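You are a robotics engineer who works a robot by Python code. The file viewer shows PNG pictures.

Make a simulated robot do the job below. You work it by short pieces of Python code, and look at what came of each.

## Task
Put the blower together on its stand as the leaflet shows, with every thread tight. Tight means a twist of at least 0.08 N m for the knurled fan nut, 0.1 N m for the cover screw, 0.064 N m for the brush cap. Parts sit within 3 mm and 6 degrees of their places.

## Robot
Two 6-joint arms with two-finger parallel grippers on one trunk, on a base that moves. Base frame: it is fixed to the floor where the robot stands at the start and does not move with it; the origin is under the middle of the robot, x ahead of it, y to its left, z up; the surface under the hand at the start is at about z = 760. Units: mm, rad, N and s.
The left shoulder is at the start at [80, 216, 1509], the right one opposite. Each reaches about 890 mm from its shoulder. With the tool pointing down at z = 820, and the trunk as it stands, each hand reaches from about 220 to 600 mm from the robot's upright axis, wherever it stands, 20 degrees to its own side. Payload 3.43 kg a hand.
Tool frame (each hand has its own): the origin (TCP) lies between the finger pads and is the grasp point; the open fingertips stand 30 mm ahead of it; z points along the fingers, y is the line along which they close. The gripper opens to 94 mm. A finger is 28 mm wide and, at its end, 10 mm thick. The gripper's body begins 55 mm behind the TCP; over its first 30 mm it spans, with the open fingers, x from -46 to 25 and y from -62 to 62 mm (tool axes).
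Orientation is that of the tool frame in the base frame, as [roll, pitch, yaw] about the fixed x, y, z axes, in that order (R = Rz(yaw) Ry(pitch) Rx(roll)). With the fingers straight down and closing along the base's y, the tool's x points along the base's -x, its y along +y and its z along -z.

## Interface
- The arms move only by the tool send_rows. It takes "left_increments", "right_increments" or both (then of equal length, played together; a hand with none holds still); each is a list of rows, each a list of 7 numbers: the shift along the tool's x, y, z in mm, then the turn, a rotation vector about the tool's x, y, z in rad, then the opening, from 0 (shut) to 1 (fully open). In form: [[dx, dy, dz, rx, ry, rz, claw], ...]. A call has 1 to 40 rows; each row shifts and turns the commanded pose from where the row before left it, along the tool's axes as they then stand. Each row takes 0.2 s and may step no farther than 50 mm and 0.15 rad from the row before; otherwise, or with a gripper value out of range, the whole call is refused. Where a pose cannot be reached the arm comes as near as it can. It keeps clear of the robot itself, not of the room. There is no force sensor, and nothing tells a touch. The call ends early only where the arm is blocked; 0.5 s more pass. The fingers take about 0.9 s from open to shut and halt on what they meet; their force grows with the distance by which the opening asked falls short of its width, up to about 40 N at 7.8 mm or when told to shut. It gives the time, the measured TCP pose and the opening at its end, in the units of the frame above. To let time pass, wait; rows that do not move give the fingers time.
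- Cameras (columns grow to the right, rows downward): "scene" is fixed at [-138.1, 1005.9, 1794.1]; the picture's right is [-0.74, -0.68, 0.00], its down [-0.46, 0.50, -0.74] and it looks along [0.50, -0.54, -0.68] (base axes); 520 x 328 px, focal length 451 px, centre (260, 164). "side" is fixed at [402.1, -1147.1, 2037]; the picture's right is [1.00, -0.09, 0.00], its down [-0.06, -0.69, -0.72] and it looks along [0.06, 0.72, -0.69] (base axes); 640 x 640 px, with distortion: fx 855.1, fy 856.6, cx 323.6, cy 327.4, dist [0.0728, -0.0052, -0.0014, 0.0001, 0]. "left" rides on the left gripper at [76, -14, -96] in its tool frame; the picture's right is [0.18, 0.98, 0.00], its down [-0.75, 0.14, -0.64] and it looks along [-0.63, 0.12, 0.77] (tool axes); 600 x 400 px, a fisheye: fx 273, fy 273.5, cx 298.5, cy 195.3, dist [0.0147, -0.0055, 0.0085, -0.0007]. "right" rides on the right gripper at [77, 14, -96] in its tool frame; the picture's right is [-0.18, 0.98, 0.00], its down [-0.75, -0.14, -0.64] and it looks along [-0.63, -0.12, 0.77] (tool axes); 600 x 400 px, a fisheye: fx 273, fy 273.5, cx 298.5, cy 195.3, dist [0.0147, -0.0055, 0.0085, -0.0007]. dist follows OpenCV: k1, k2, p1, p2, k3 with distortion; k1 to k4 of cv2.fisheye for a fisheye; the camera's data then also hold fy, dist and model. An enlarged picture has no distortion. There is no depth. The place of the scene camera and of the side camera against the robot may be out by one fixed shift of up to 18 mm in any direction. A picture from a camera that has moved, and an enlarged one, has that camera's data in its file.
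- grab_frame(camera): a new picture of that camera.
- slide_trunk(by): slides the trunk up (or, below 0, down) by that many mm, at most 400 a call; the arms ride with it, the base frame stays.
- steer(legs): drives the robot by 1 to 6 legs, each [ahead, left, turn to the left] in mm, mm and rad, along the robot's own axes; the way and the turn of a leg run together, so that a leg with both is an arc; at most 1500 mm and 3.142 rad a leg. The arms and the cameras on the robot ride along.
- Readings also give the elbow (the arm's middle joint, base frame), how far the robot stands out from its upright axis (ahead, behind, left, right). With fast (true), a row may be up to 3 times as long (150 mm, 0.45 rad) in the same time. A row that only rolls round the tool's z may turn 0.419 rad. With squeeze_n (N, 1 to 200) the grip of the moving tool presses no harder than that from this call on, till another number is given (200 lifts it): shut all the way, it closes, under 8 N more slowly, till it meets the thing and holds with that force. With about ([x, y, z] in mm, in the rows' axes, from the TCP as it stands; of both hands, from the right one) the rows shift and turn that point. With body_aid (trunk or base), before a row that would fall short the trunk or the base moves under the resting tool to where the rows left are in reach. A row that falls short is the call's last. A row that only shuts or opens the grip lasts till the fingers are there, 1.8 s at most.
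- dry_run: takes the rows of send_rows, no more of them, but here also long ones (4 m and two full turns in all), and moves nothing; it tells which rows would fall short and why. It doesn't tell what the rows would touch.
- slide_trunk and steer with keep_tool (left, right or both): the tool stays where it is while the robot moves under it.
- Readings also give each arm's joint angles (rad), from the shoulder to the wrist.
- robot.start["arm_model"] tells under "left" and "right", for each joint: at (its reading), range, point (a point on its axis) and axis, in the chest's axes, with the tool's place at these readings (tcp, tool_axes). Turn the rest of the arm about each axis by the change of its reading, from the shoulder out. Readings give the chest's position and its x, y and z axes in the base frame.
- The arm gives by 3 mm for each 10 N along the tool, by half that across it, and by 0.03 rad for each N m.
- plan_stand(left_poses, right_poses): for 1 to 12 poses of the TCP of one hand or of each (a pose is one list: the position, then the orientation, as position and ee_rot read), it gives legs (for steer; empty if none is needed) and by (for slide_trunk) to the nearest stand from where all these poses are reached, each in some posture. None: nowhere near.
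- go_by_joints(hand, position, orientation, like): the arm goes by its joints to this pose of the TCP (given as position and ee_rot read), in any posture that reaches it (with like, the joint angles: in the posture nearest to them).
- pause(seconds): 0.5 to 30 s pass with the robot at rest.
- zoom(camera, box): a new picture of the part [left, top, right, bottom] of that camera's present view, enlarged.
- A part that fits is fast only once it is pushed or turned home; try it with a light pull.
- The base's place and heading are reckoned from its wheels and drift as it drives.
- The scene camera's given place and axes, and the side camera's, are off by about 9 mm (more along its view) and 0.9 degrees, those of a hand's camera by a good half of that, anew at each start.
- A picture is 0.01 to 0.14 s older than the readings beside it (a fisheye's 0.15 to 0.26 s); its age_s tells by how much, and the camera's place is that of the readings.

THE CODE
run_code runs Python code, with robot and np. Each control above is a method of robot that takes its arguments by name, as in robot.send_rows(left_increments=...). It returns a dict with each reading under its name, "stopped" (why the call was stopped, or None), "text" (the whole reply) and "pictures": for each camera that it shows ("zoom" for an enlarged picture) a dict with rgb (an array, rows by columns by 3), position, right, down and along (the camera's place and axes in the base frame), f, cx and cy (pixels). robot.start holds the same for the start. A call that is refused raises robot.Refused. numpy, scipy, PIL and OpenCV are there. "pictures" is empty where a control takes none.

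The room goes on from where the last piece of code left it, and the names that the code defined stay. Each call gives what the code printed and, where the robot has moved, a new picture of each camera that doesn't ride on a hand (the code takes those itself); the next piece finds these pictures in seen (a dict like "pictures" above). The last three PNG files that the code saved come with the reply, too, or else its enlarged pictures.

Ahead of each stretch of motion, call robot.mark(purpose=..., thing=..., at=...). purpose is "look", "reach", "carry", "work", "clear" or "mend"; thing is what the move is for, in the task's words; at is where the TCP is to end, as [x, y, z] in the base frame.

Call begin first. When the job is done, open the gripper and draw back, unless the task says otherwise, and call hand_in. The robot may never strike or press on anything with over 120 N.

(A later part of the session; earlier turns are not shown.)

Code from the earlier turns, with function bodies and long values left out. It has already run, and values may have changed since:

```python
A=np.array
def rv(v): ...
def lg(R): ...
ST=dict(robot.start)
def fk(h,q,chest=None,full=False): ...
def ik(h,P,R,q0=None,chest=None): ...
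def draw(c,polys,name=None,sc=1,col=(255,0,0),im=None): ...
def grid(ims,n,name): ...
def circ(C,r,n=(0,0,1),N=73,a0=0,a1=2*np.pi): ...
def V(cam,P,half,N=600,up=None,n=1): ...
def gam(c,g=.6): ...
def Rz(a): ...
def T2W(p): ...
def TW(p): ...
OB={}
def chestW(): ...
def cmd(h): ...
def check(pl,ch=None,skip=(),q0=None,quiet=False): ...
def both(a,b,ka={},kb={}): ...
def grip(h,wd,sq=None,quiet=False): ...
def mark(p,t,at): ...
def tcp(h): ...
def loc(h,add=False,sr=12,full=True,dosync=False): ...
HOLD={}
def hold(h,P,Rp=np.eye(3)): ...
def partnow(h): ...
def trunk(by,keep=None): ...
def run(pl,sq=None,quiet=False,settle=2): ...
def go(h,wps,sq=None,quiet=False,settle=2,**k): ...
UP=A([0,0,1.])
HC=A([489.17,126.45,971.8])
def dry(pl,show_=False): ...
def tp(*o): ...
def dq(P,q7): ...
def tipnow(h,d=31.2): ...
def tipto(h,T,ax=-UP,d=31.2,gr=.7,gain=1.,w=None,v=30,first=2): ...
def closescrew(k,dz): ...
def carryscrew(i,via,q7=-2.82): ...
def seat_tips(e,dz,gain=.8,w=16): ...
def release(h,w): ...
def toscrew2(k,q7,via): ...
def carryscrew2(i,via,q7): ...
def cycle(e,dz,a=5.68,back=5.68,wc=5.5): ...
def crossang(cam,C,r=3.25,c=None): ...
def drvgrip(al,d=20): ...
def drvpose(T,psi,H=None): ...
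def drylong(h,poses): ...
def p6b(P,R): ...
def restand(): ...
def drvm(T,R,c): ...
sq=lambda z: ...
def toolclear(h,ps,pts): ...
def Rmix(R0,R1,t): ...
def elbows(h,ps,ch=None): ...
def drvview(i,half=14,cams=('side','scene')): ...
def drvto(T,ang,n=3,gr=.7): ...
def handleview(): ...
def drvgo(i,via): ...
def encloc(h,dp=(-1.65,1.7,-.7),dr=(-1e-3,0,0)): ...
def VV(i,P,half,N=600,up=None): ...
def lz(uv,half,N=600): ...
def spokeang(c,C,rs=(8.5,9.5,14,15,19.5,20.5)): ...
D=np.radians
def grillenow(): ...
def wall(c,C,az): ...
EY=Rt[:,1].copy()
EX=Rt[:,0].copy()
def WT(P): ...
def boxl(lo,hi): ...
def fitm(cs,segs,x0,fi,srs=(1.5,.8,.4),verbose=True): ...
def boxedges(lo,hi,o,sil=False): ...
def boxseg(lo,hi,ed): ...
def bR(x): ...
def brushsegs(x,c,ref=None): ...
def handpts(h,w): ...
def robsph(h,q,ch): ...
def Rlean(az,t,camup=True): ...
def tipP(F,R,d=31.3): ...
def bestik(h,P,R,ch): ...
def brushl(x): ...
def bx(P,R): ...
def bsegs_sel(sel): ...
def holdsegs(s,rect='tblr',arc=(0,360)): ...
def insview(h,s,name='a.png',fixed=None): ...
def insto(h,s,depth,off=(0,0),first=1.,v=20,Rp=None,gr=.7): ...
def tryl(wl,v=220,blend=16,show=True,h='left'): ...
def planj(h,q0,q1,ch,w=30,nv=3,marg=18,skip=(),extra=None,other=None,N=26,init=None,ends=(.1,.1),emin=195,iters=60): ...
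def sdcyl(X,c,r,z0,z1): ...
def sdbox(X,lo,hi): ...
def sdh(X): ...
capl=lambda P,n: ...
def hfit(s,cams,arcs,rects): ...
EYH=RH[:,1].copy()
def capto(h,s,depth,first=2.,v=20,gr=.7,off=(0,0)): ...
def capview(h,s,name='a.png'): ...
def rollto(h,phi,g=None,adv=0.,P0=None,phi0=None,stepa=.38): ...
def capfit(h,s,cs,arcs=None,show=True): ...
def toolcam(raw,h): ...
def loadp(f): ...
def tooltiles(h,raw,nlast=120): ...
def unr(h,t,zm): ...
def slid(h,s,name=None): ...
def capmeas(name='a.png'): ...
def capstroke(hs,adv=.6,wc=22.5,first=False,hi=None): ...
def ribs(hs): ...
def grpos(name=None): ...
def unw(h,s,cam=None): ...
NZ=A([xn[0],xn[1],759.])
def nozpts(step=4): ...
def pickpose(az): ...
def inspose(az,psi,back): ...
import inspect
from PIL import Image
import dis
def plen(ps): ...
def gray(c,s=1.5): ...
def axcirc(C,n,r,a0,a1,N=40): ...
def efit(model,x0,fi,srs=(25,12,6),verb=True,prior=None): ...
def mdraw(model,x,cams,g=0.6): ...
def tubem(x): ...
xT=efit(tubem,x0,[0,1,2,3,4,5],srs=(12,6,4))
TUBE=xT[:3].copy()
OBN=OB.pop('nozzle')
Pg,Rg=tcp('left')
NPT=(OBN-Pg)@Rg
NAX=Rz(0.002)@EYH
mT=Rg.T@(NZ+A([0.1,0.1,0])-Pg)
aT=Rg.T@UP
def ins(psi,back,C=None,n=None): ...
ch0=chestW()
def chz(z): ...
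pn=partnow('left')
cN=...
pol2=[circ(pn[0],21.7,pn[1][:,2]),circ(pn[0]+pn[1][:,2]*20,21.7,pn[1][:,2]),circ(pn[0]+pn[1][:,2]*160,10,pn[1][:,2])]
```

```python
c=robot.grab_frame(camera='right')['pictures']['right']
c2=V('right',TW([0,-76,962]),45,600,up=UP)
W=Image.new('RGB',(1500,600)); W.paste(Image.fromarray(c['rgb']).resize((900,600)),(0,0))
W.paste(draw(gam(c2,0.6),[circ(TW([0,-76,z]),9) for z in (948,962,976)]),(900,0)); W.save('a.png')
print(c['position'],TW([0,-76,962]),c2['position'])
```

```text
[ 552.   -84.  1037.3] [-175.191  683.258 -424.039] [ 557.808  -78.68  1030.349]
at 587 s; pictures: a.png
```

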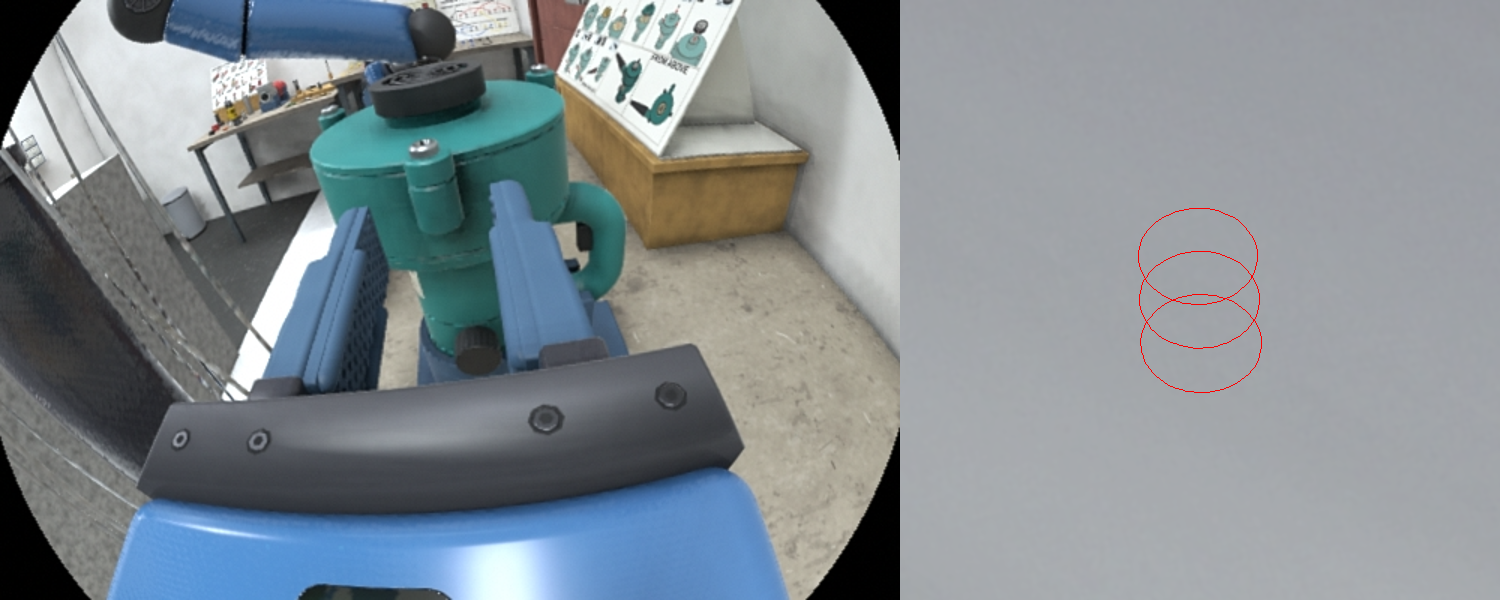

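```python
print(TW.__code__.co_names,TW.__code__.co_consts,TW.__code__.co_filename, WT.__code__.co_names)
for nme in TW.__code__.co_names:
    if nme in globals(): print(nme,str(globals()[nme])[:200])
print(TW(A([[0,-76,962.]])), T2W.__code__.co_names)
```

```text
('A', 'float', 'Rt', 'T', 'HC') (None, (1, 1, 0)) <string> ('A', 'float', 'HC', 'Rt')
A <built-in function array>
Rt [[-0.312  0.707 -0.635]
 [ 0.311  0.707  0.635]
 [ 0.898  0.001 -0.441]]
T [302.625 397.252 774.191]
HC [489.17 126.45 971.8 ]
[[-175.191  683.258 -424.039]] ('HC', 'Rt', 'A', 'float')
at 587 s; pictures: none, as the robot has not moved
```

```python
Rt=np.c_[EX,EY,UP]; print(WT(HC+EX*10),TW([0,-76,962]),WT(TUBE))
mine=set('n f k v cs ims W ch Pm Rm Pb q0 r Pp Rp Ppre ra rb az b rr qb psA QA plen p q cl cr wl wr pl r_ h m c i s dz PLS cT g os gray axcirc efit mdraw tubem x0 xT xT2 TUBE0 cN pol_ t_ c_ e er Pt Rt OBN Pg Rg NPT NIN NAX mT aT ins ch0 chz z psi o P R el pn pol2 c2 nme Pp_ Rp_ Image'.split())
import types
def gl(co):
    o_=set(x.argval for x in dis.get_instructions(co) if x.opname=='LOAD_GLOBAL')
    for k_ in co.co_consts:
        if isinstance(k_,types.CodeType): o_|=gl(k_)
    return o_
for nm_,f_ in list(globals().items()):
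    if isinstance(f_,types.FunctionType) and f_.__globals__ is globals():
        u_=gl(f_.__code__)&(mine-{'Image'})
        if u_: print(nm_,u_)
```

```text
[ 10.   -0.  971.8] [507.054  52.584 962.   ] [-46.778 103.523 949.863]
T2W {'Rt'}
W2T {'Rt'}
TW {'Rt'}
bx {'Rt'}
WT {'Rt'}
bR {'Rt'}
holdsegs {'Rt'}
efit {'gray'}
tubem {'axcirc', 'cT'}
ins {'NAX', 'aT', 'mT'}
chz {'ch0'}
at 587 s; pictures: none, as the robot has not moved
```

```python
cE=[V('right',TW([0,-76,962]),40,800,up=UP),V('side',TW([0,-76,962]),40,800,up=UP)]
def earm(x):
    C=A([x[0],x[1],0.])
    def cc(z,r,a0,a1):
        t=np.radians(np.linspace(a0,a1,30)); return C+A([0,0,z])+r*(np.outer(np.cos(t),-EY)+np.outer(np.sin(t),EX))
    return [(cE[0],cc(x[2],x[4],-80,80),'edge'),(cE[0],cc(x[3],x[4],-80,80),'edge'),(cE[1],cc(x[2],x[4],-80,80),'edge'),(cE[1],cc(x[3],x[4],-80,80),'edge')]
xE=np.r_[TW([1.0,-76.5,0])[:2],980,945,9]
grid(mdraw(earm,xE,cE),2,'a.png')
ch=chestW()
for psi in (6,8,10,12):
    for b in (-24,0,30):
        P,R=ins(D(psi),b); q,e=ik('left',P,R,A([0.4,-0.3,0,2,0.45,-1.85,-1.6]),ch)
        F=fk('left',q,ch,full=True)
        print(psi,b,np.round(q,2),round(e,2), type(F),len(F))
print(F)
```

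```text
6 -24 [ 0.28 -0.33  0.    2.01  0.46 -1.78 -1.52] 0.0 <class 'tuple'> 3
6 0 [ 0.38 -0.33  0.    2.01  0.44 -1.83 -1.61] 0.0 <class 'tuple'> 3
6 30 [ 0.51 -0.31  0.    1.99  0.43 -1.88 -1.72] 0.0 <class 'tuple'> 3
8 -24 [ 0.28 -0.31  0.    2.    0.46 -1.82 -1.5 ] 0.0 <class 'tuple'> 3
8 0 [ 0.38 -0.31  0.    1.99  0.44 -1.86 -1.59] 0.0 <class 'tuple'> 3
8 30 [ 0.5  -0.29  0.    1.98  0.42 -1.91 -1.7 ] 0.0 <class 'tuple'> 3
10 -24 [ 0.28 -0.3   0.    1.98  0.46 -1.85 -1.49] 0.0 <class 'tuple'> 3
10 0 [ 0.38 -0.29  0.    1.97  0.44 -1.89 -1.57] 0.0 <class 'tuple'> 3
10 30 [ 0.49 -0.27  0.    1.96  0.42 -1.94 -1.68] 0.0 <class 'tuple'> 3
12 -24 [ 0.28 -0.28  0.    1.96  0.46 -1.88 -1.47] 0.0 <class 'tuple'> 3
12 0 [ 0.37 -0.27  0.    1.95  0.45 -1.92 -1.56] 0.0 <class 'tuple'> 3
12 30 [ 0.48 -0.25  0.    1.94  0.42 -1.97 -1.66] 0.0 <class 'tuple'> 3
(array([407.736, 274.077, 964.095]), array([[-0.303,  0.95 , -0.078],
       [ 0.853,  0.234, -0.467],
       [-0.425, -0.208, -0.881]]), [array([ 190.473,  245.24 , 1606.917]), array([ 190.517,  245.246, 1505.017]), array([ 166.323,  232.39 , 1399.821]), array([ 141.661,  219.118, 1144.98 ]), array([ 234.411,  268.736, 1119.857]), array([ 423.594,  369.801, 1144.681]), array([ 418.133,  337.118, 1083.02 ])])
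at 587 s; pictures: a.png
```

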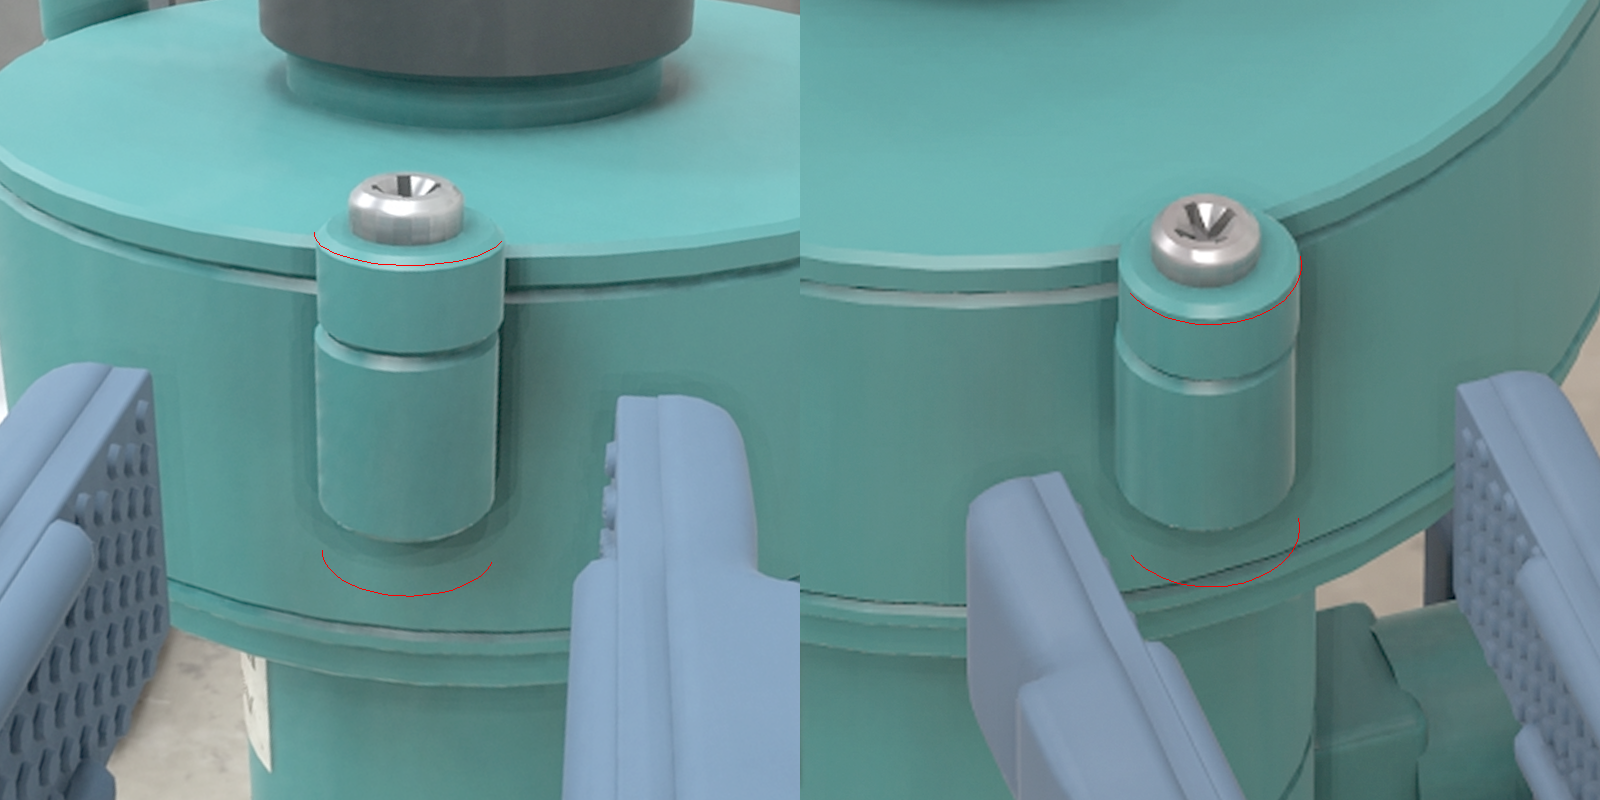

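```python
xE=efit(earm,np.r_[TW([0.9,-76.5,0])[:2],980,952,9],[0,1,2,3],srs=(10,6,4)); EARC=A([xE[0],xE[1],960.]); print(WT(EARC))
print(nozpts().mean(0),NPT.mean(0),len(nozpts()),len(NPT))
PSI=D(10)
Ph,Rh=ins(PSI,36)
qh,e=ik('left',Ph,Rh,A([0.4,-0.3,0,2,0.45,-1.85,-1.6]),ch)
qn,e2=ik('left',*cmd('left'),A(ST['left_joint angles']),ch); print(qn,qh,e,e2)
psC,QC=planj('left',qn,qh,ch,w=42,nv=3,marg=25,skip=('housing',),extra=nozpts(),emin=190,iters=30)
print(plen(psC))
for p,q in zip(psC,QC):
    F=fk('left',q,ch,full=True)
    print(np.round(p[0]),np.round(p[1]@aT,2),np.round(WT(p[0]+p[1]@mT)),np.round(q,2),round(np.linalg.norm((F[2][3]-ch[0])[:2])))
```

```text
fit [507.74  54.47 978.74 950.76   9.  ] med [0.8, 2.8, -0.9, -0.4] rms 0.98
[  1.114 -74.334 960.   ]
[ 0.681 -0.    68.838] [41.85   0.817 -4.683] 988 988
[ 0.736 -0.102  0.     1.304 -1.128 -1.447 -1.218] [ 0.513 -0.268  0.     1.956  0.416 -1.951 -1.704] 1.4128653680116137e-09 1.6660079465349613e-10
plan 13 s; shortfalls [0.09 0.48 0.   0.  ] cost 2029
(328, 92)
[268. 566. 901.] [-0.  0.  1.] [-118.  492.  872.] [ 0.74 -0.1   0.    1.3  -1.13 -1.45 -1.22] 230
[279. 546. 898.] [-0.08  0.1   0.99] [-110.  466.  868.] [ 0.7  -0.16  0.    1.43 -1.   -1.44 -1.3 ] 211
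[292. 526. 902.] [-0.14  0.19  0.97] [-101.  441.  870.] [ 0.66 -0.2   0.    1.53 -0.89 -1.47 -1.37] 200
[304. 506. 908.] [-0.18  0.27  0.95] [-93. 417. 876.] [ 0.62 -0.23  0.    1.63 -0.79 -1.52 -1.43] 193
[316. 486. 916.] [-0.2   0.35  0.91] [-86. 391. 883.] [ 0.58 -0.25  0.    1.7  -0.7  -1.59 -1.47] 190
[327. 466. 923.] [-0.21  0.43  0.88] [-80. 366. 891.] [ 0.54 -0.26  0.    1.77 -0.62 -1.66 -1.51] 190
[339. 445. 930.] [-0.22  0.51  0.83] [-74. 340. 898.] [ 0.5  -0.26  0.    1.82 -0.53 -1.73 -1.54] 190
[350. 424. 936.] [-0.23  0.59  0.77] [-67. 314. 904.] [ 0.47 -0.26  0.    1.87 -0.44 -1.78 -1.57] 191
[362. 403. 940.] [-0.24  0.67  0.7 ] [-61. 288. 910.] [ 0.45 -0.26  0.    1.9  -0.34 -1.82 -1.59] 192
[373. 381. 943.] [-0.25  0.75  0.61] [-55. 261. 914.] [ 0.44 -0.27  0.    1.94 -0.23 -1.84 -1.62] 192
[383. 358. 945.] [-0.25  0.83  0.5 ] [-50. 232. 919.] [ 0.44 -0.27  0.    1.96 -0.1  -1.87 -1.64] 192
[392. 333. 949.] [-0.25  0.89  0.37] [-47. 202. 925.] [ 0.45 -0.27  0.    1.97  0.05 -1.89 -1.66] 191
[400. 307. 954.] [-0.25  0.95  0.2 ] [-46. 171. 934.] [ 0.47 -0.27  0.    1.97  0.22 -1.91 -1.68] 190
[406. 280. 964.] [-0.24  0.97 -0.  ] [-47. 140. 950.] [ 0.51 -0.27  0.    1.96  0.42 -1.95 -1.7 ] 188
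at 587 s; pictures: none, as the robot has not moved
```

```python
EARC=TW([1.0,-76.5,960])
Ph,Rh=ins(PSI,34)
qh,e=ik('left',Ph,Rh,qh,ch)
psC,QC=planj('left',qn,qh,ch,w=42,nv=3,marg=25,skip=('housing',),extra=NPT,emin=192,iters=30)
print(plen(psC))
for p,q in zip(psC,QC):
    F=fk('left',q,ch,full=True)
    print(np.round(p[0]),np.round(p[1]@aT,2),np.round(WT(p[0]+p[1]@mT)),np.round(q,2),round(np.linalg.norm((F[2][3]-ch[0])[:2])))
wl=[(p[0],p[1],None) for p in psC[1:]]+[(*ins(PSI,8),None)]
pl=tryl(wl+[(*ins(PSI,-30),None)],v=200,blend=16)
```

```text
plan 10 s; shortfalls [0.   0.81 0.   0.  ] cost 1934
(332, 92)
[268. 566. 901.] [-0.  0.  1.] [-118.  492.  872.] [ 0.74 -0.1   0.    1.3  -1.13 -1.45 -1.22] 230
[282. 545. 901.] [-0.05  0.1   0.99] [-109.  465.  871.] [ 0.69 -0.14  0.    1.4  -1.01 -1.49 -1.3 ] 219
[294. 524. 903.] [-0.1   0.21  0.97] [-101.  438.  871.] [ 0.64 -0.17  0.    1.5  -0.89 -1.54 -1.38] 211
[306. 501. 905.] [-0.14  0.31  0.94] [-95. 410. 873.] [ 0.61 -0.19  0.    1.58 -0.77 -1.59 -1.44] 204
[317. 479. 909.] [-0.18  0.41  0.89] [-88. 382. 876.] [ 0.58 -0.21  0.    1.66 -0.66 -1.65 -1.49] 199
[329. 456. 912.] [-0.22  0.51  0.83] [-82. 353. 880.] [ 0.55 -0.23  0.    1.73 -0.54 -1.7  -1.54] 195
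[340. 433. 916.] [-0.25  0.6   0.76] [-75. 325. 885.] [ 0.53 -0.24  0.    1.79 -0.43 -1.74 -1.57] 193
[353. 411. 920.] [-0.27  0.68  0.68] [-67. 296. 890.] [ 0.52 -0.25  0.    1.83 -0.31 -1.78 -1.6 ] 192
[366. 389. 924.] [-0.28  0.76  0.58] [-59. 269. 895.] [ 0.51 -0.25  0.    1.86 -0.2  -1.81 -1.62] 192
[379. 367. 928.] [-0.29  0.83  0.48] [-52. 241. 901.] [ 0.5  -0.25  0.    1.88 -0.08 -1.84 -1.64] 193
[390. 345. 933.] [-0.29  0.88  0.37] [-46. 214. 909.] [ 0.49 -0.25  0.    1.9   0.04 -1.86 -1.66] 193
[399. 323. 941.] [-0.28  0.93  0.25] [-42. 188. 919.] [ 0.49 -0.25  0.    1.92  0.16 -1.89 -1.67] 193
[405. 301. 951.] [-0.26  0.96  0.13] [-43. 162. 933.] [ 0.5  -0.26  0.    1.93  0.29 -1.92 -1.68] 191
[406. 278. 964.] [-0.24  0.97 -0.  ] [-47. 138. 950.] [ 0.51 -0.27  0.    1.96  0.42 -1.95 -1.7 ] 188
left rows 16 ikerr (0.0, 15) margin (0.07, 5) dq 0.13 q [ 0.26 -0.3   0.    1.98  0.46 -1.84 -1.46] {'housing': (0, 14)}
min elbow radius 187 every row is in reach
at 587 s; pictures: scene, side
```

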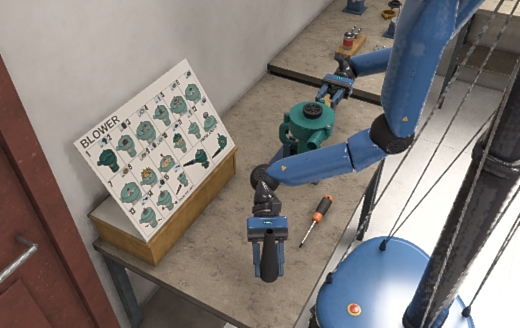

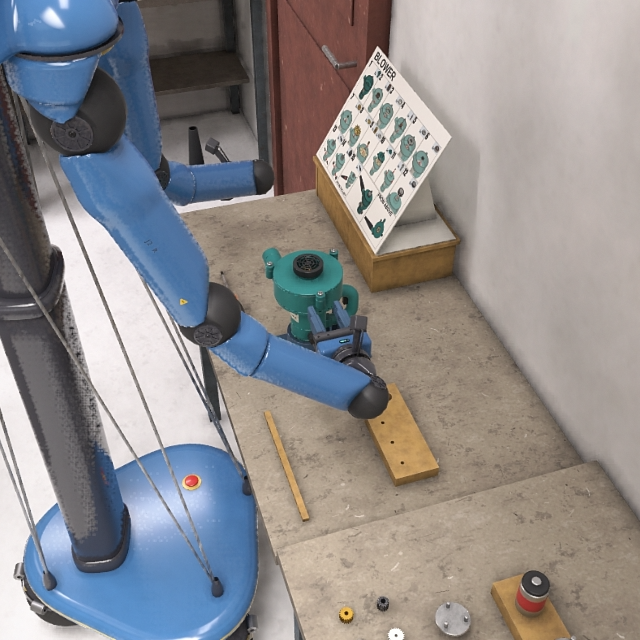

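```python
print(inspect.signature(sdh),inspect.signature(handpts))
tr=tcp('right'); cr=cmd('right')
PE=TW([1.0,-102.5,960]); 
wr=[(PE-(tr[0]-cr[0])*A([1,0.3,1])*0.7,None,32)]
wl=[(p[0],p[1],None) for p in psC[1:]]+[(*ins(PSI,11),None)]
pl=both(wl,wr,dict(v=200,blend=16),dict(v=60))
print({k:len(v) for k,v in pl.items()}); check(pl); print(dry(pl)['text'])
print([ (np.round(WT(p[0]),1).tolist(),p[2]) for p in pl['right']][::3], [p[2] for p in pl['left']][:3])
```

```text
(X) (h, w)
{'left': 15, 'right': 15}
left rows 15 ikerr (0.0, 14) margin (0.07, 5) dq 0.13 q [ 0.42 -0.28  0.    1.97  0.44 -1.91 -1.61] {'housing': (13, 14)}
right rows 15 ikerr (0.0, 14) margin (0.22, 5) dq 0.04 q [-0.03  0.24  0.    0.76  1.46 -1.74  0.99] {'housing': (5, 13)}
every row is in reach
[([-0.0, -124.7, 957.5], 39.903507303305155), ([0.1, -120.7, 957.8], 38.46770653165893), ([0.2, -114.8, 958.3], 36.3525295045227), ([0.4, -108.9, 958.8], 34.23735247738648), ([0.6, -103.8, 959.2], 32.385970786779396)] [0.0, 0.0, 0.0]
at 587 s; pictures: scene, side
```

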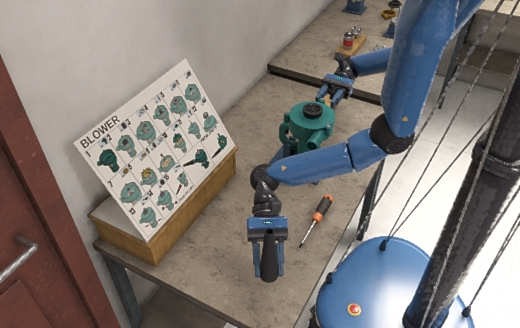

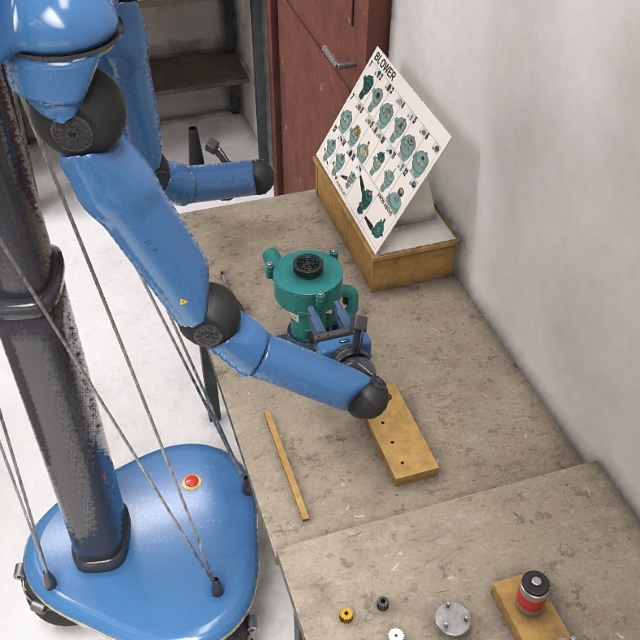

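```python
mark('carry','nozzle',pl['left'][-1][0])
r_=run(pl,settle=3)
loc('left'); loc('right')
print('right tcp T',WT(tcp('right')[0]))
pn=partnow('left'); print('mouth - tube (T axes)',Rt.T@(pn[0]-TUBE),'axis',Rt.T@pn[1][:,2])
Cm=TUBE+NAX*5
cH=[V('left',Cm,45,600,up=UP),V('scene',Cm,50,600,up=UP),V('side',Cm,50,600,up=UP),V('right',EARC,35,600,up=UP),V('side',EARC,35,600,up=UP),V('scene',Cm+NAX*70,110,600,up=UP)]
def npol(pn): 
    a_=pn[1][:,2]; return [circ(pn[0],21.7,a_),circ(pn[0]+a_*20,21.7,a_),circ(pn[0]+a_*160,9.7,a_),circ(TUBE,18,NAX),circ(TUBE-NAX*19,18,NAX)]
grid([draw(gam(c,0.6),npol(pn)) for c in cH],3,'a.png')
```

```text
left t 590.6 pos [413.8 253.6 970.7] err [ 2.  -1.9  6.5] [-1.  1. -3.] w 42.1 q [ 0.41 -0.28  0.    1.99  0.44 -1.92 -1.6 ] chest z 1505.0
right t 590.6 pos [514.8  29.5 961.7] err [0.9 2.7 2.4] [-6.  5.  1.] w 32.7 q [-0.04  0.23  0.    0.79  1.46 -1.74  1.02] chest z 1505.0
loc left (151, 0.09, array([0.05, 0.05, 0.04])) d [-0.65 -0.45  0.16] [-0.2  2.3  1.2] tcp [412.18 254.02 970.66] -cmd [ 0.39 -1.49  6.48] [-0.4  1.  -1.5]
loc right (83, 0.14, array([0.13, 0.14, 0.16])) d [ 0.18 -1.21 -2.58] [ 2.  -3.  -0.5] tcp [514.16  28.01 959.65] -cmd [0.22 1.25 0.35] [-1.4  2.6  0.6]
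right tcp T [   1.124 -101.552  959.654]
mouth - tube (T axes) [-0.067  9.46   6.486] axis [-0.002  1.    -0.   ]
at 591 s; pictures: scene, side, a.png
```

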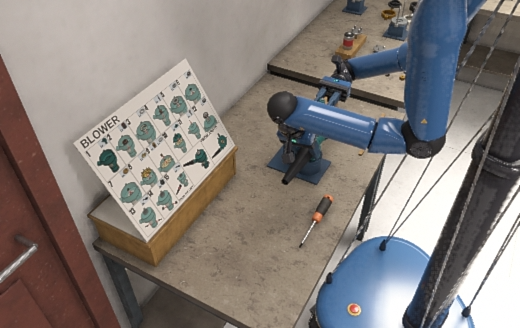

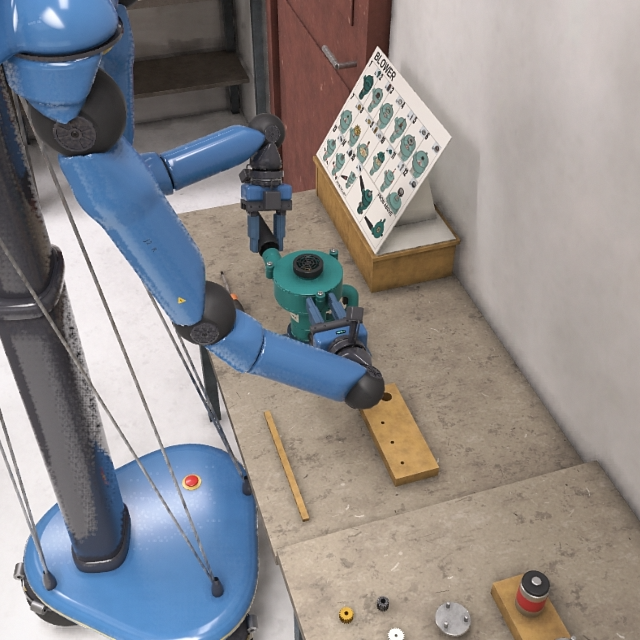

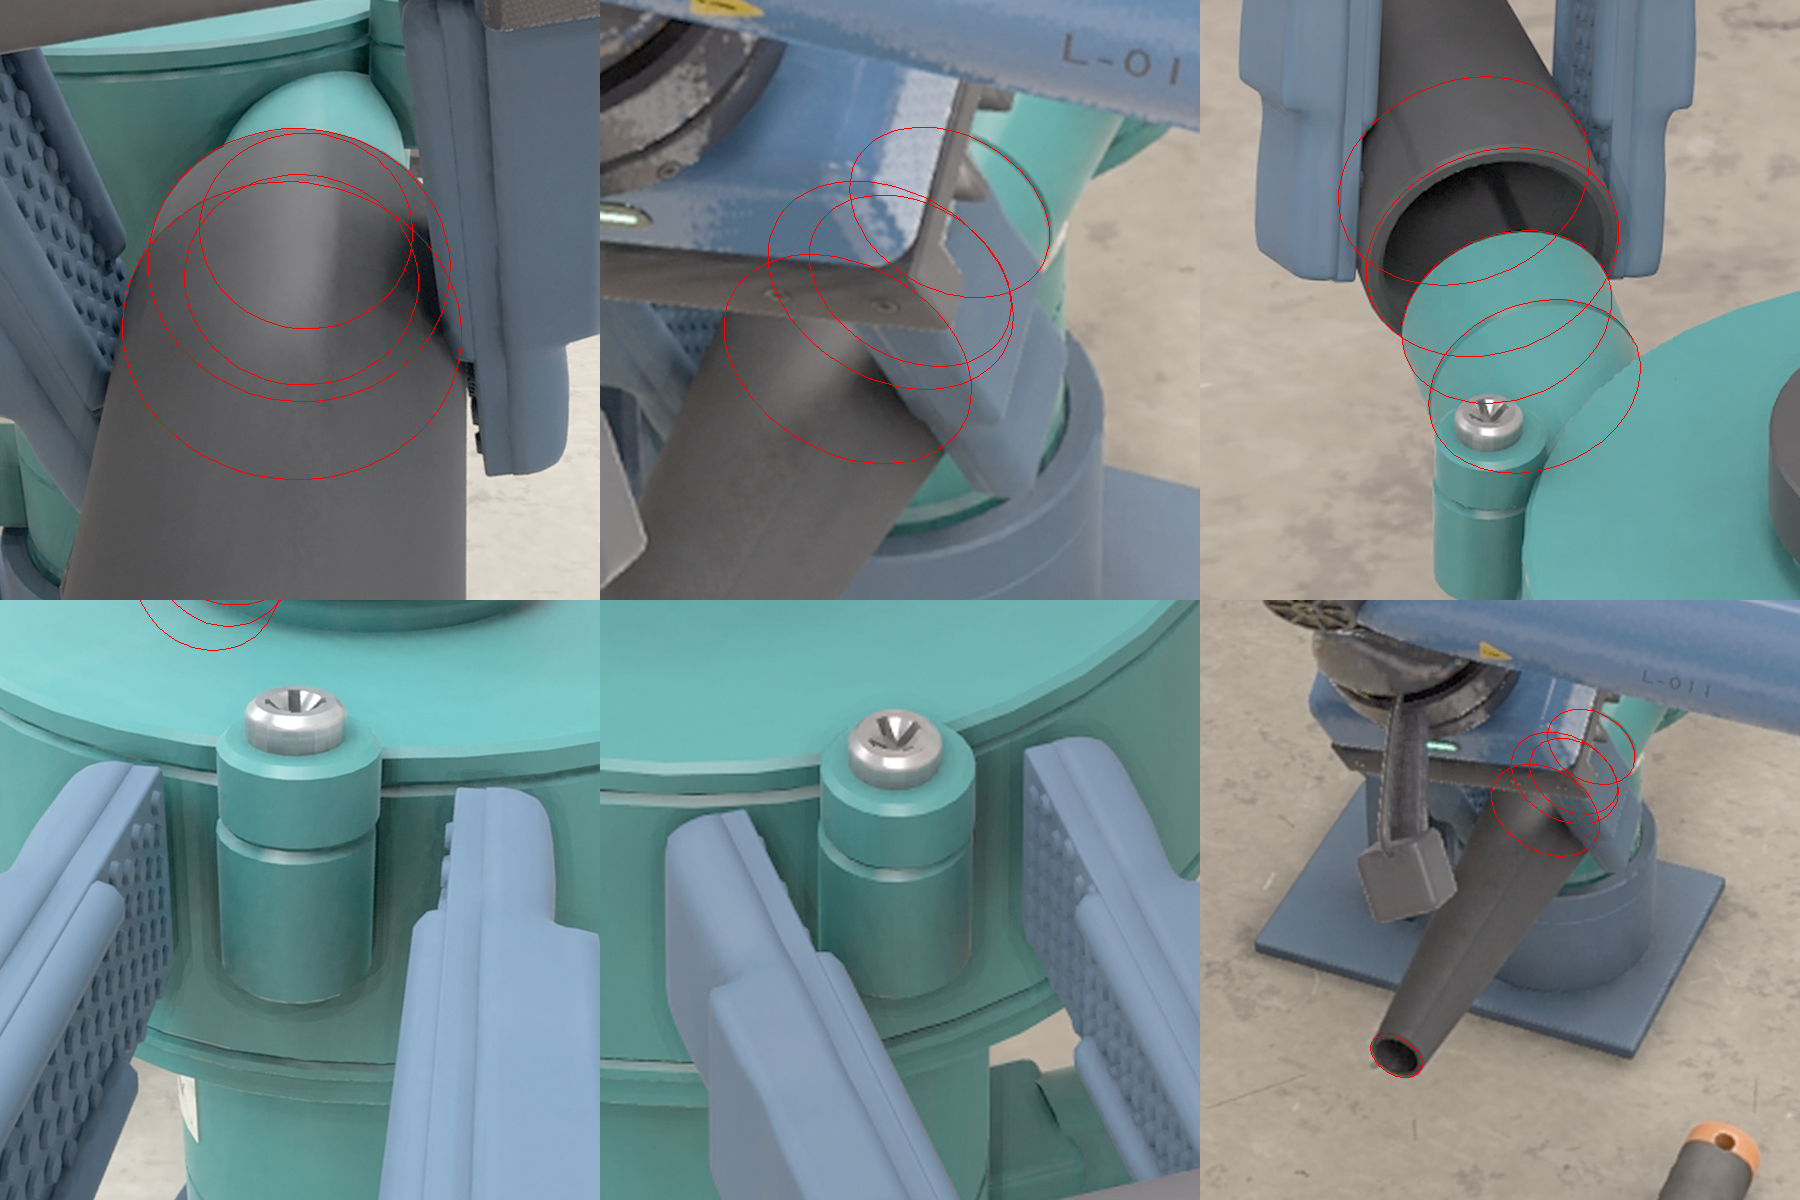

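```python
mark('reach','housing',tcp('right')[0])
r_=grip('right',0,sq=200)
loc('right'); loc('left'); print('right tcp T',WT(tcp('right')[0])); 
g_=grpos()
pn=partnow('left')
cH=[V('side',pn[0],30,900,up=UP),V('right',EARC,35,900,up=UP)]
grid([gam(c,0.5) for c in cH],2,'a.png')
```

```text
right t 592.0 pos [514.5  29.8 962.1] err [0.6 3.  2.8] [-1.  2. -0.] w 17.7 q [-0.04  0.23  0.    0.78  1.46 -1.74  1.01] chest z 1505.3
loc right (81, 0.13, array([0.16, 0.15, 0.17])) d [-0.16 -1.76 -1.91] [ 1.1 -2.9  1. ] tcp [514.08  28.25 960.14] -cmd [0.15 1.48 0.84] [2.3 0.1 1.3]
loc left (143, 0.11, array([0.05, 0.06, 0.04])) d [-0.57 -0.59 -0.26] [-0.4  2.5  1.2] tcp [412.15 253.8  970.21] -cmd [ 0.37 -1.71  6.03] [-0.2  1.1 -1.6]
right tcp T [   1.103 -101.308  960.139]
grille moved [ 0.59  2.94 -2.96]
at 592 s; pictures: scene, side, a.png
```

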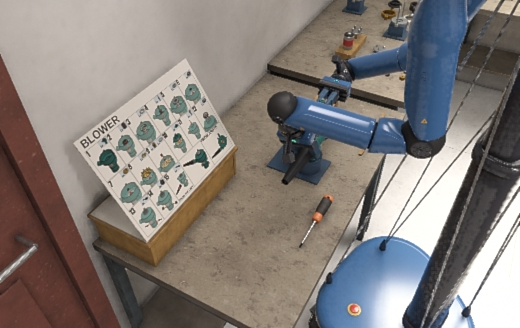

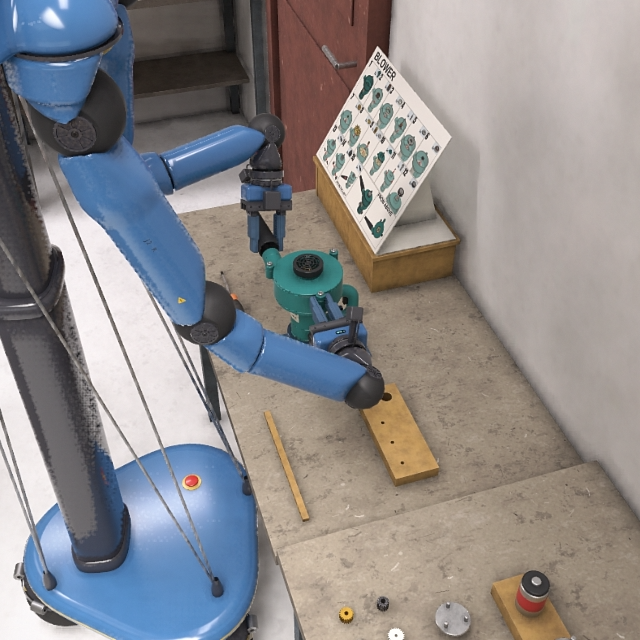

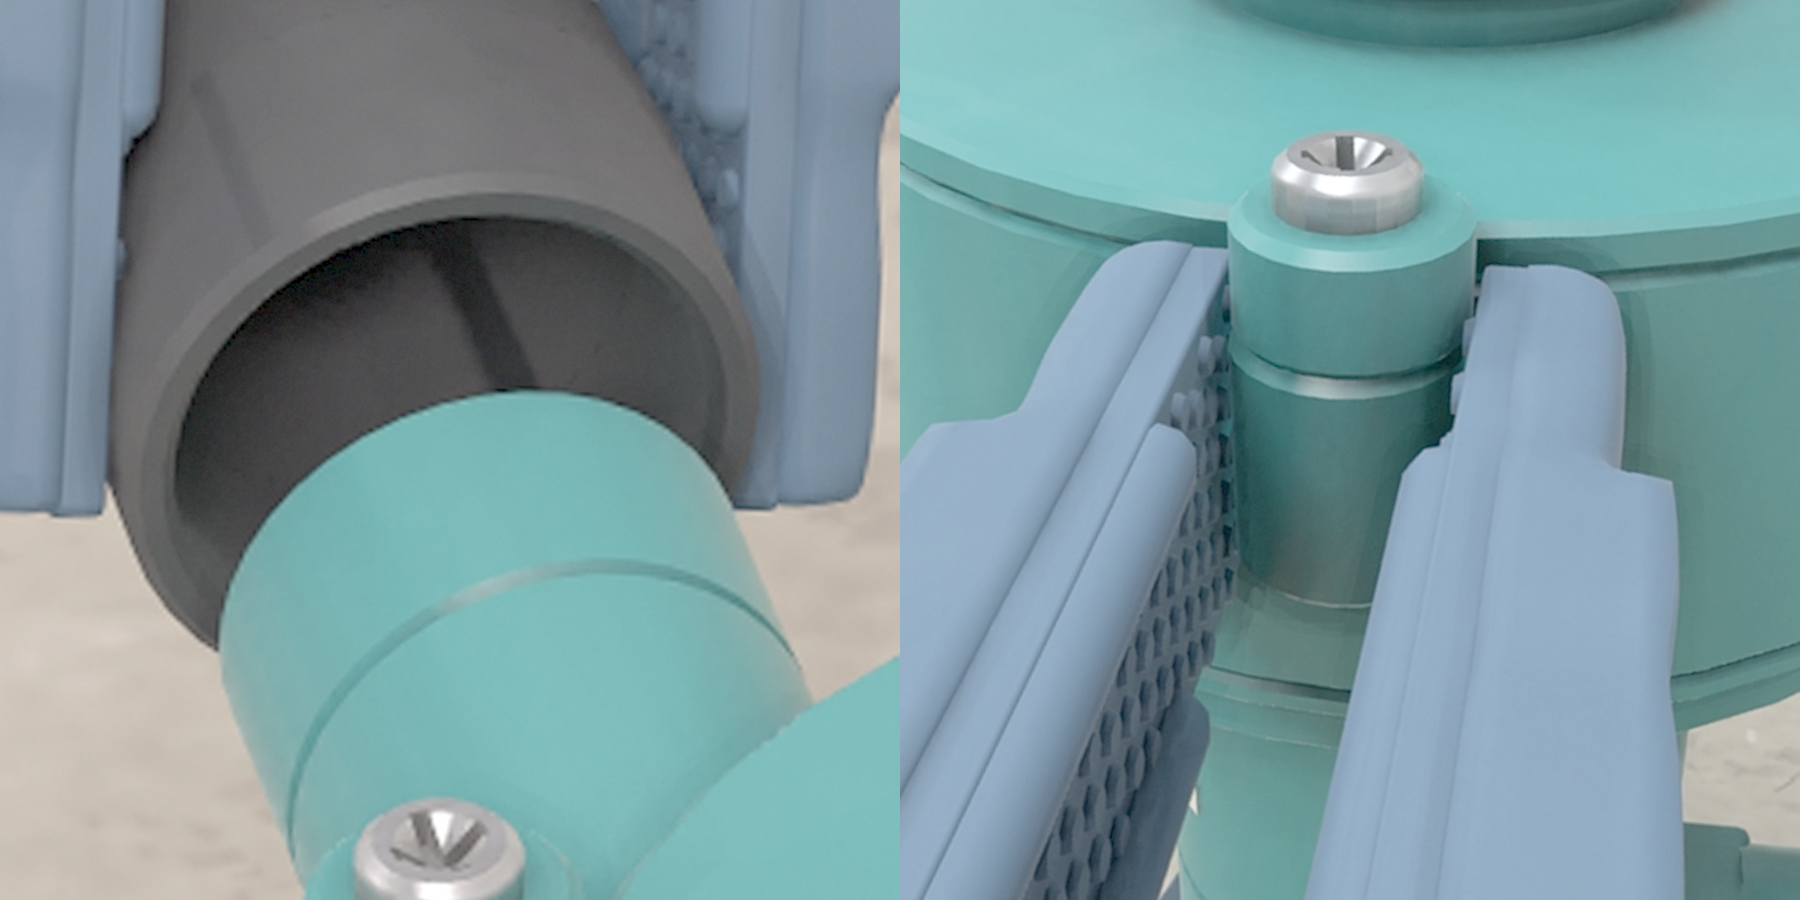

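```python
def nozview(N=900):
    pn=partnow('left'); Cm=(pn[0]+TUBE)/2
    return [V('side',Cm,36,N,up=UP),V('left',pn[0]+pn[1][:,2]*4,36,N,up=UP),V('scene',TUBE-NAX*12,36,N,up=UP),V('scene',pn[0]+pn[1][:,2]*160,25,N,up=UP)]
cZ=nozview()
pn=partnow('left'); aN=pn[1][:,2]
def nozm(x):
    C=pn[0]+x[:3]
    return [(cZ[0],axcirc(C,aN,x[3],-60,100),'edge'),(cZ[0],axcirc(C+aN*x[5],aN,x[4],95,135),'edge'),(cZ[1],axcirc(C+aN*x[5],aN,x[4],-50,45),'edge')]
def tubm(x):
    C=TUBE+x[:3]
    return [(cZ[0],axcirc(C-NAX*xT[4],NAX,18,-70,60),'dark'),(cZ[0],axcirc(C-NAX*xT[5],NAX,18,-50,70),'edge'),(cZ[2],axcirc(C-NAX*xT[4],NAX,18,-90,-20),'dark')]
xn=np.r_[0,0,0,19.3,21.7,0.8]
a1=mdraw(nozm,xn,cZ[:2],0.5); a2=mdraw(tubm,np.zeros(3),[cZ[0],cZ[2]],0.5)
grid(a1+a2,2,'a.png')
```

```text
at 592 s; pictures: a.png
```

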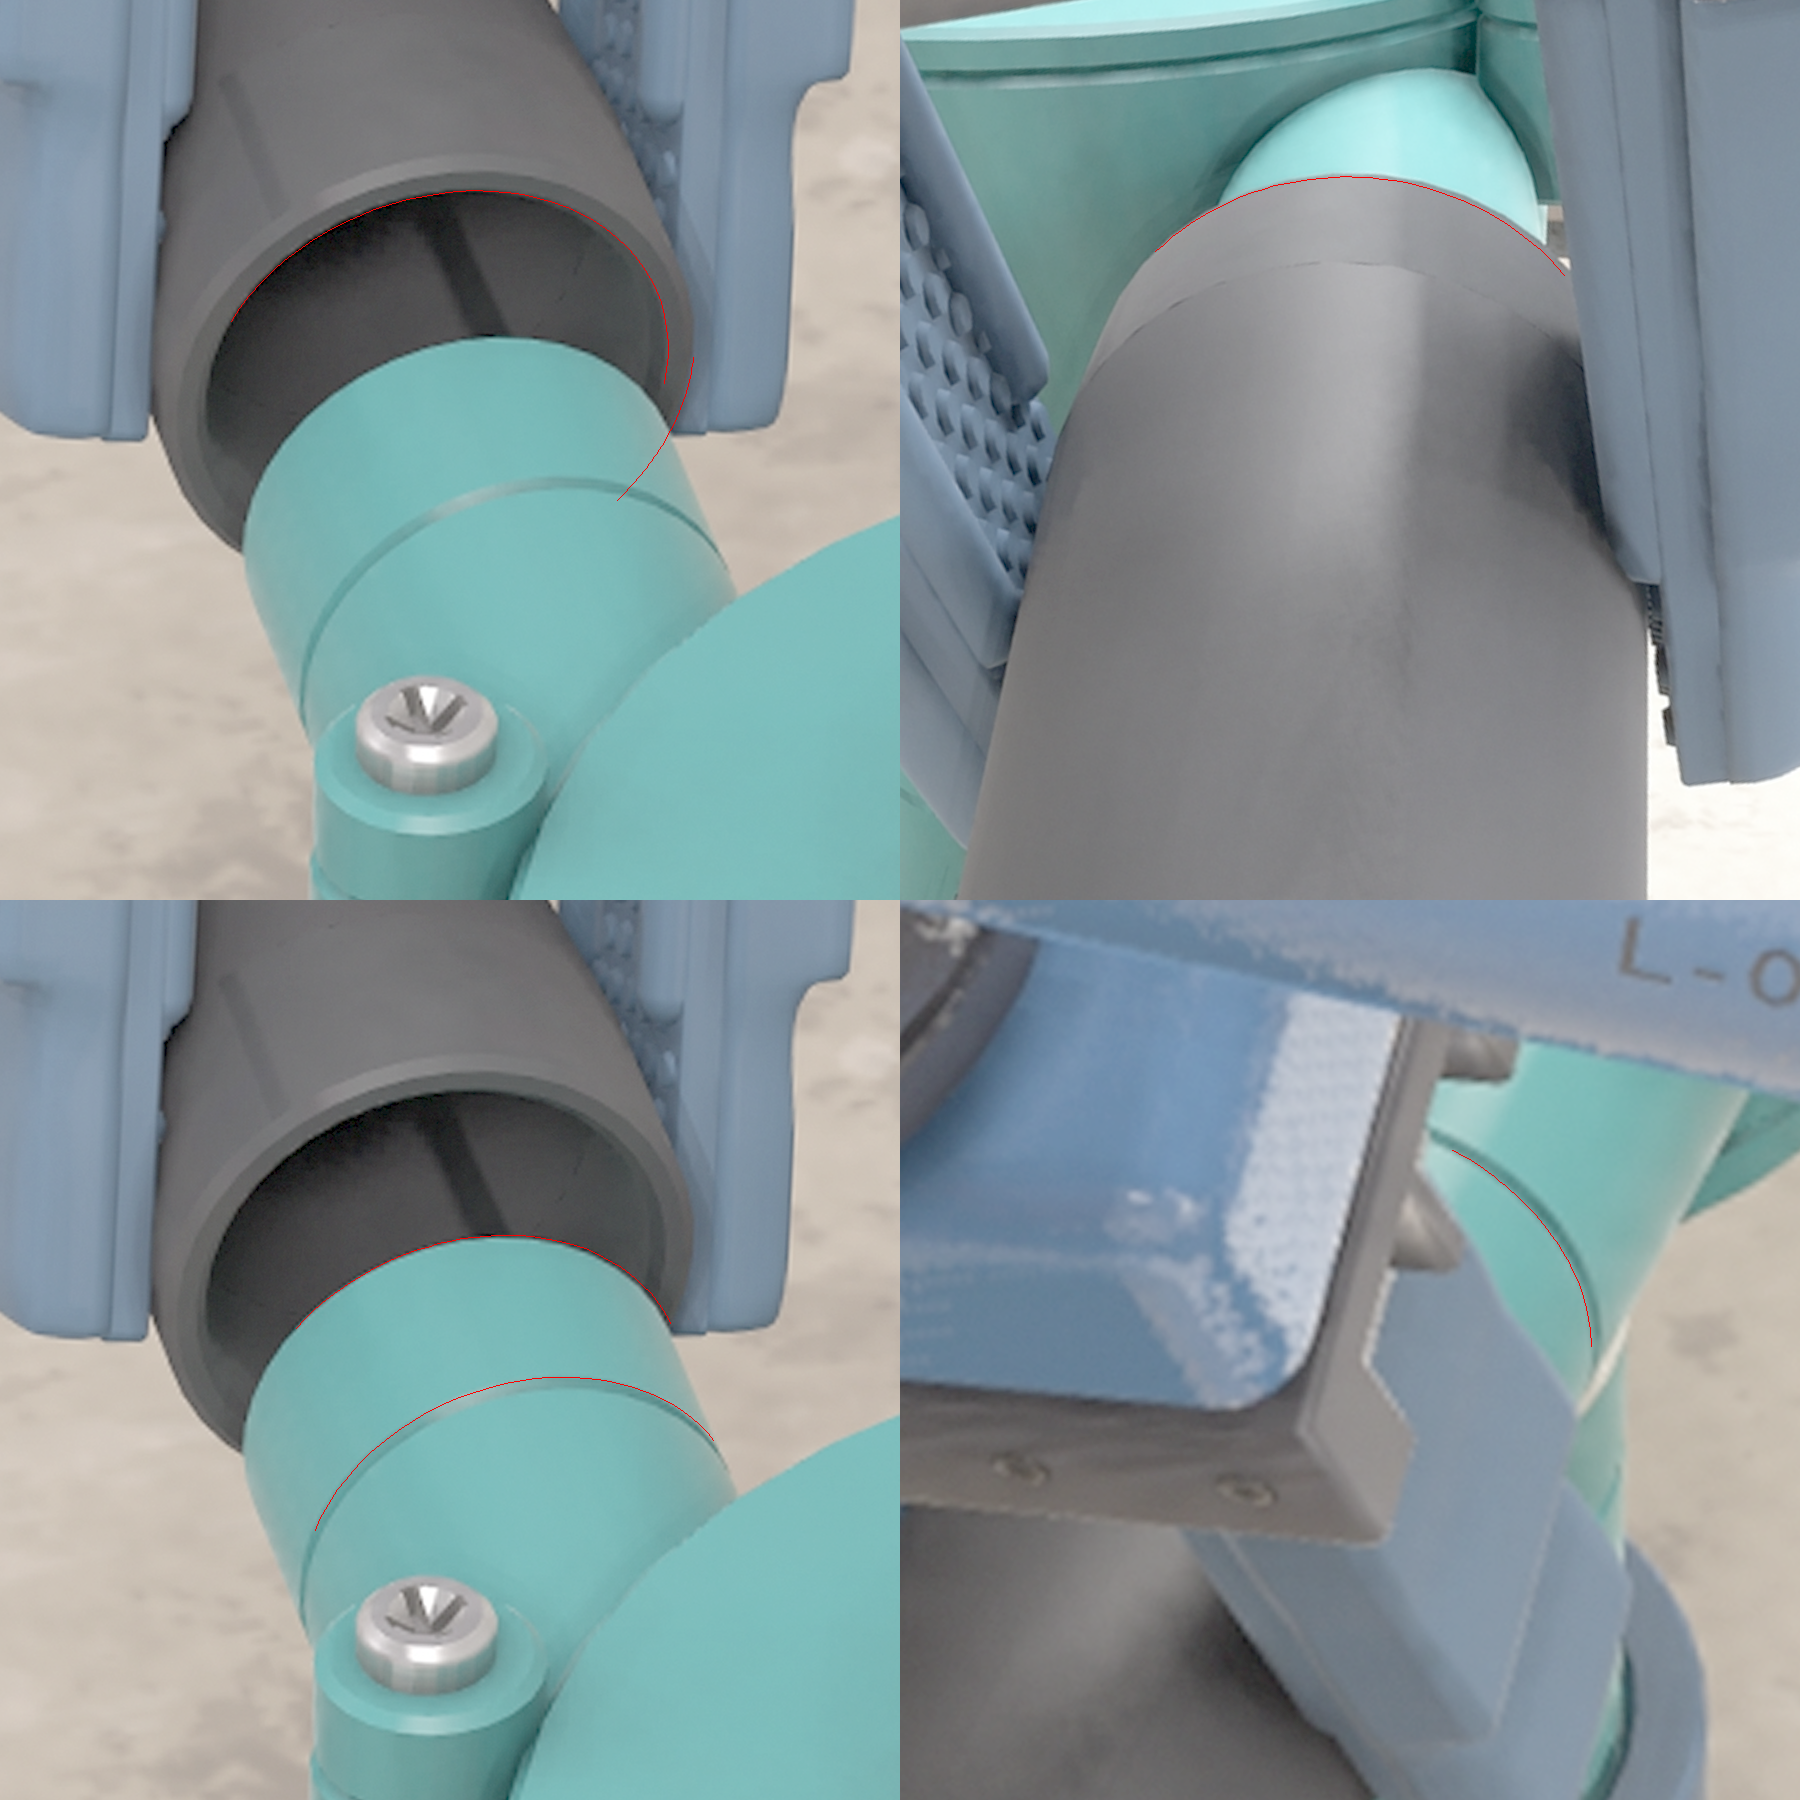

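```python
def nozm(x):
    C=pn[0]+x[:3]
    return [(cZ[0],axcirc(C,aN,x[3],-85,60),'edge'),(cZ[0],axcirc(C+aN*x[5],aN,x[4],-150,-115),'edge'),(cZ[1],axcirc(C+aN*x[5],aN,x[4],-45,45),'edge')]
xn=efit(nozm,np.r_[0,0,0,19.4,21.7,0.8],[0,1,2,3,4],srs=(8,5),prior=lambda x:np.r_[x[:3]*4,(x[4]-21.7)*10])
xt_=efit(tubm,np.zeros(3),[0,1,2],srs=(9,5),prior=lambda x:x[:3]*4)
print('nozzle d',Rt.T@xn[:3],'tube d',Rt.T@xt_)
TUBE=TUBE+xt_*0.7
def nozgo(back,gain=1.0,v=30,dC=np.zeros(3),settle=3):
    t_=tcp('left'); c_=cmd('left')
    Pw,Rw=ins(PSI,back,TUBE+dC)
    er=lg(Rw@t_[1].T)*0.6
    Rn=rv(er)@c_[1]
    m_now=t_[0]+t_[1]@mT; m_want=TUBE+dC+NAX*back
    d=(m_want-m_now)*gain
    return (c_[0]+c_[1]@mT+d-Rn@mT,Rn,None)
mT=mT+tcp('left')[1].T@xn[:3]*0.7
HOLD['left']=(mT.copy(),HOLD['left'][1])
w1=nozgo(2.5)
mark('carry','nozzle',w1[0])
r_=go('left',[w1],settle=3,v=30)
loc('left'); pn=partnow('left'); aN=pn[1][:,2]
print('mouth - tube (T axes)',Rt.T@(pn[0]-TUBE),'axis',Rt.T@aN)
cZ=nozview()
grid([mdraw(nozm,np.r_[0,0,0,xn[3:]],cZ[:1],0.5)[0],mdraw(tubm,np.zeros(3),cZ[:1],0.5)[0]],2,'a.png')
```

```text
fit [-0.21  0.04  0.24 19.14 21.82  0.8 ] med [-0.2, -0.0, -0.1] rms 0.54
fit [-0.26 -0.45  0.16] med [0.8, -0.3, 0.0] rms 0.49
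nozzle d [-0.197  0.087  0.239] tube d [-0.36  -0.379  0.156]
left t 593.1 pos [414.8 247.9 962.9] err [ 1.4 -0.7  4.8] [-1.  1. -4.] w 42.1 q [ 0.39 -0.29  0.    1.97  0.44 -1.89 -1.59] chest z 1505.3
loc left (132, 0.09, array([0.05, 0.06, 0.04])) d [-0.46 -0.95 -0.42] [ 0.7 -1.1  2.5] tcp [413.68 247.25 962.9 ] -cmd [ 0.24 -1.37  4.81] [ 0.   1.8 -2.6]
mouth - tube (T axes) [-0.091  2.869 -1.228] axis [-0.002  1.     0.   ]
at 593 s; pictures: scene, side, a.png
```

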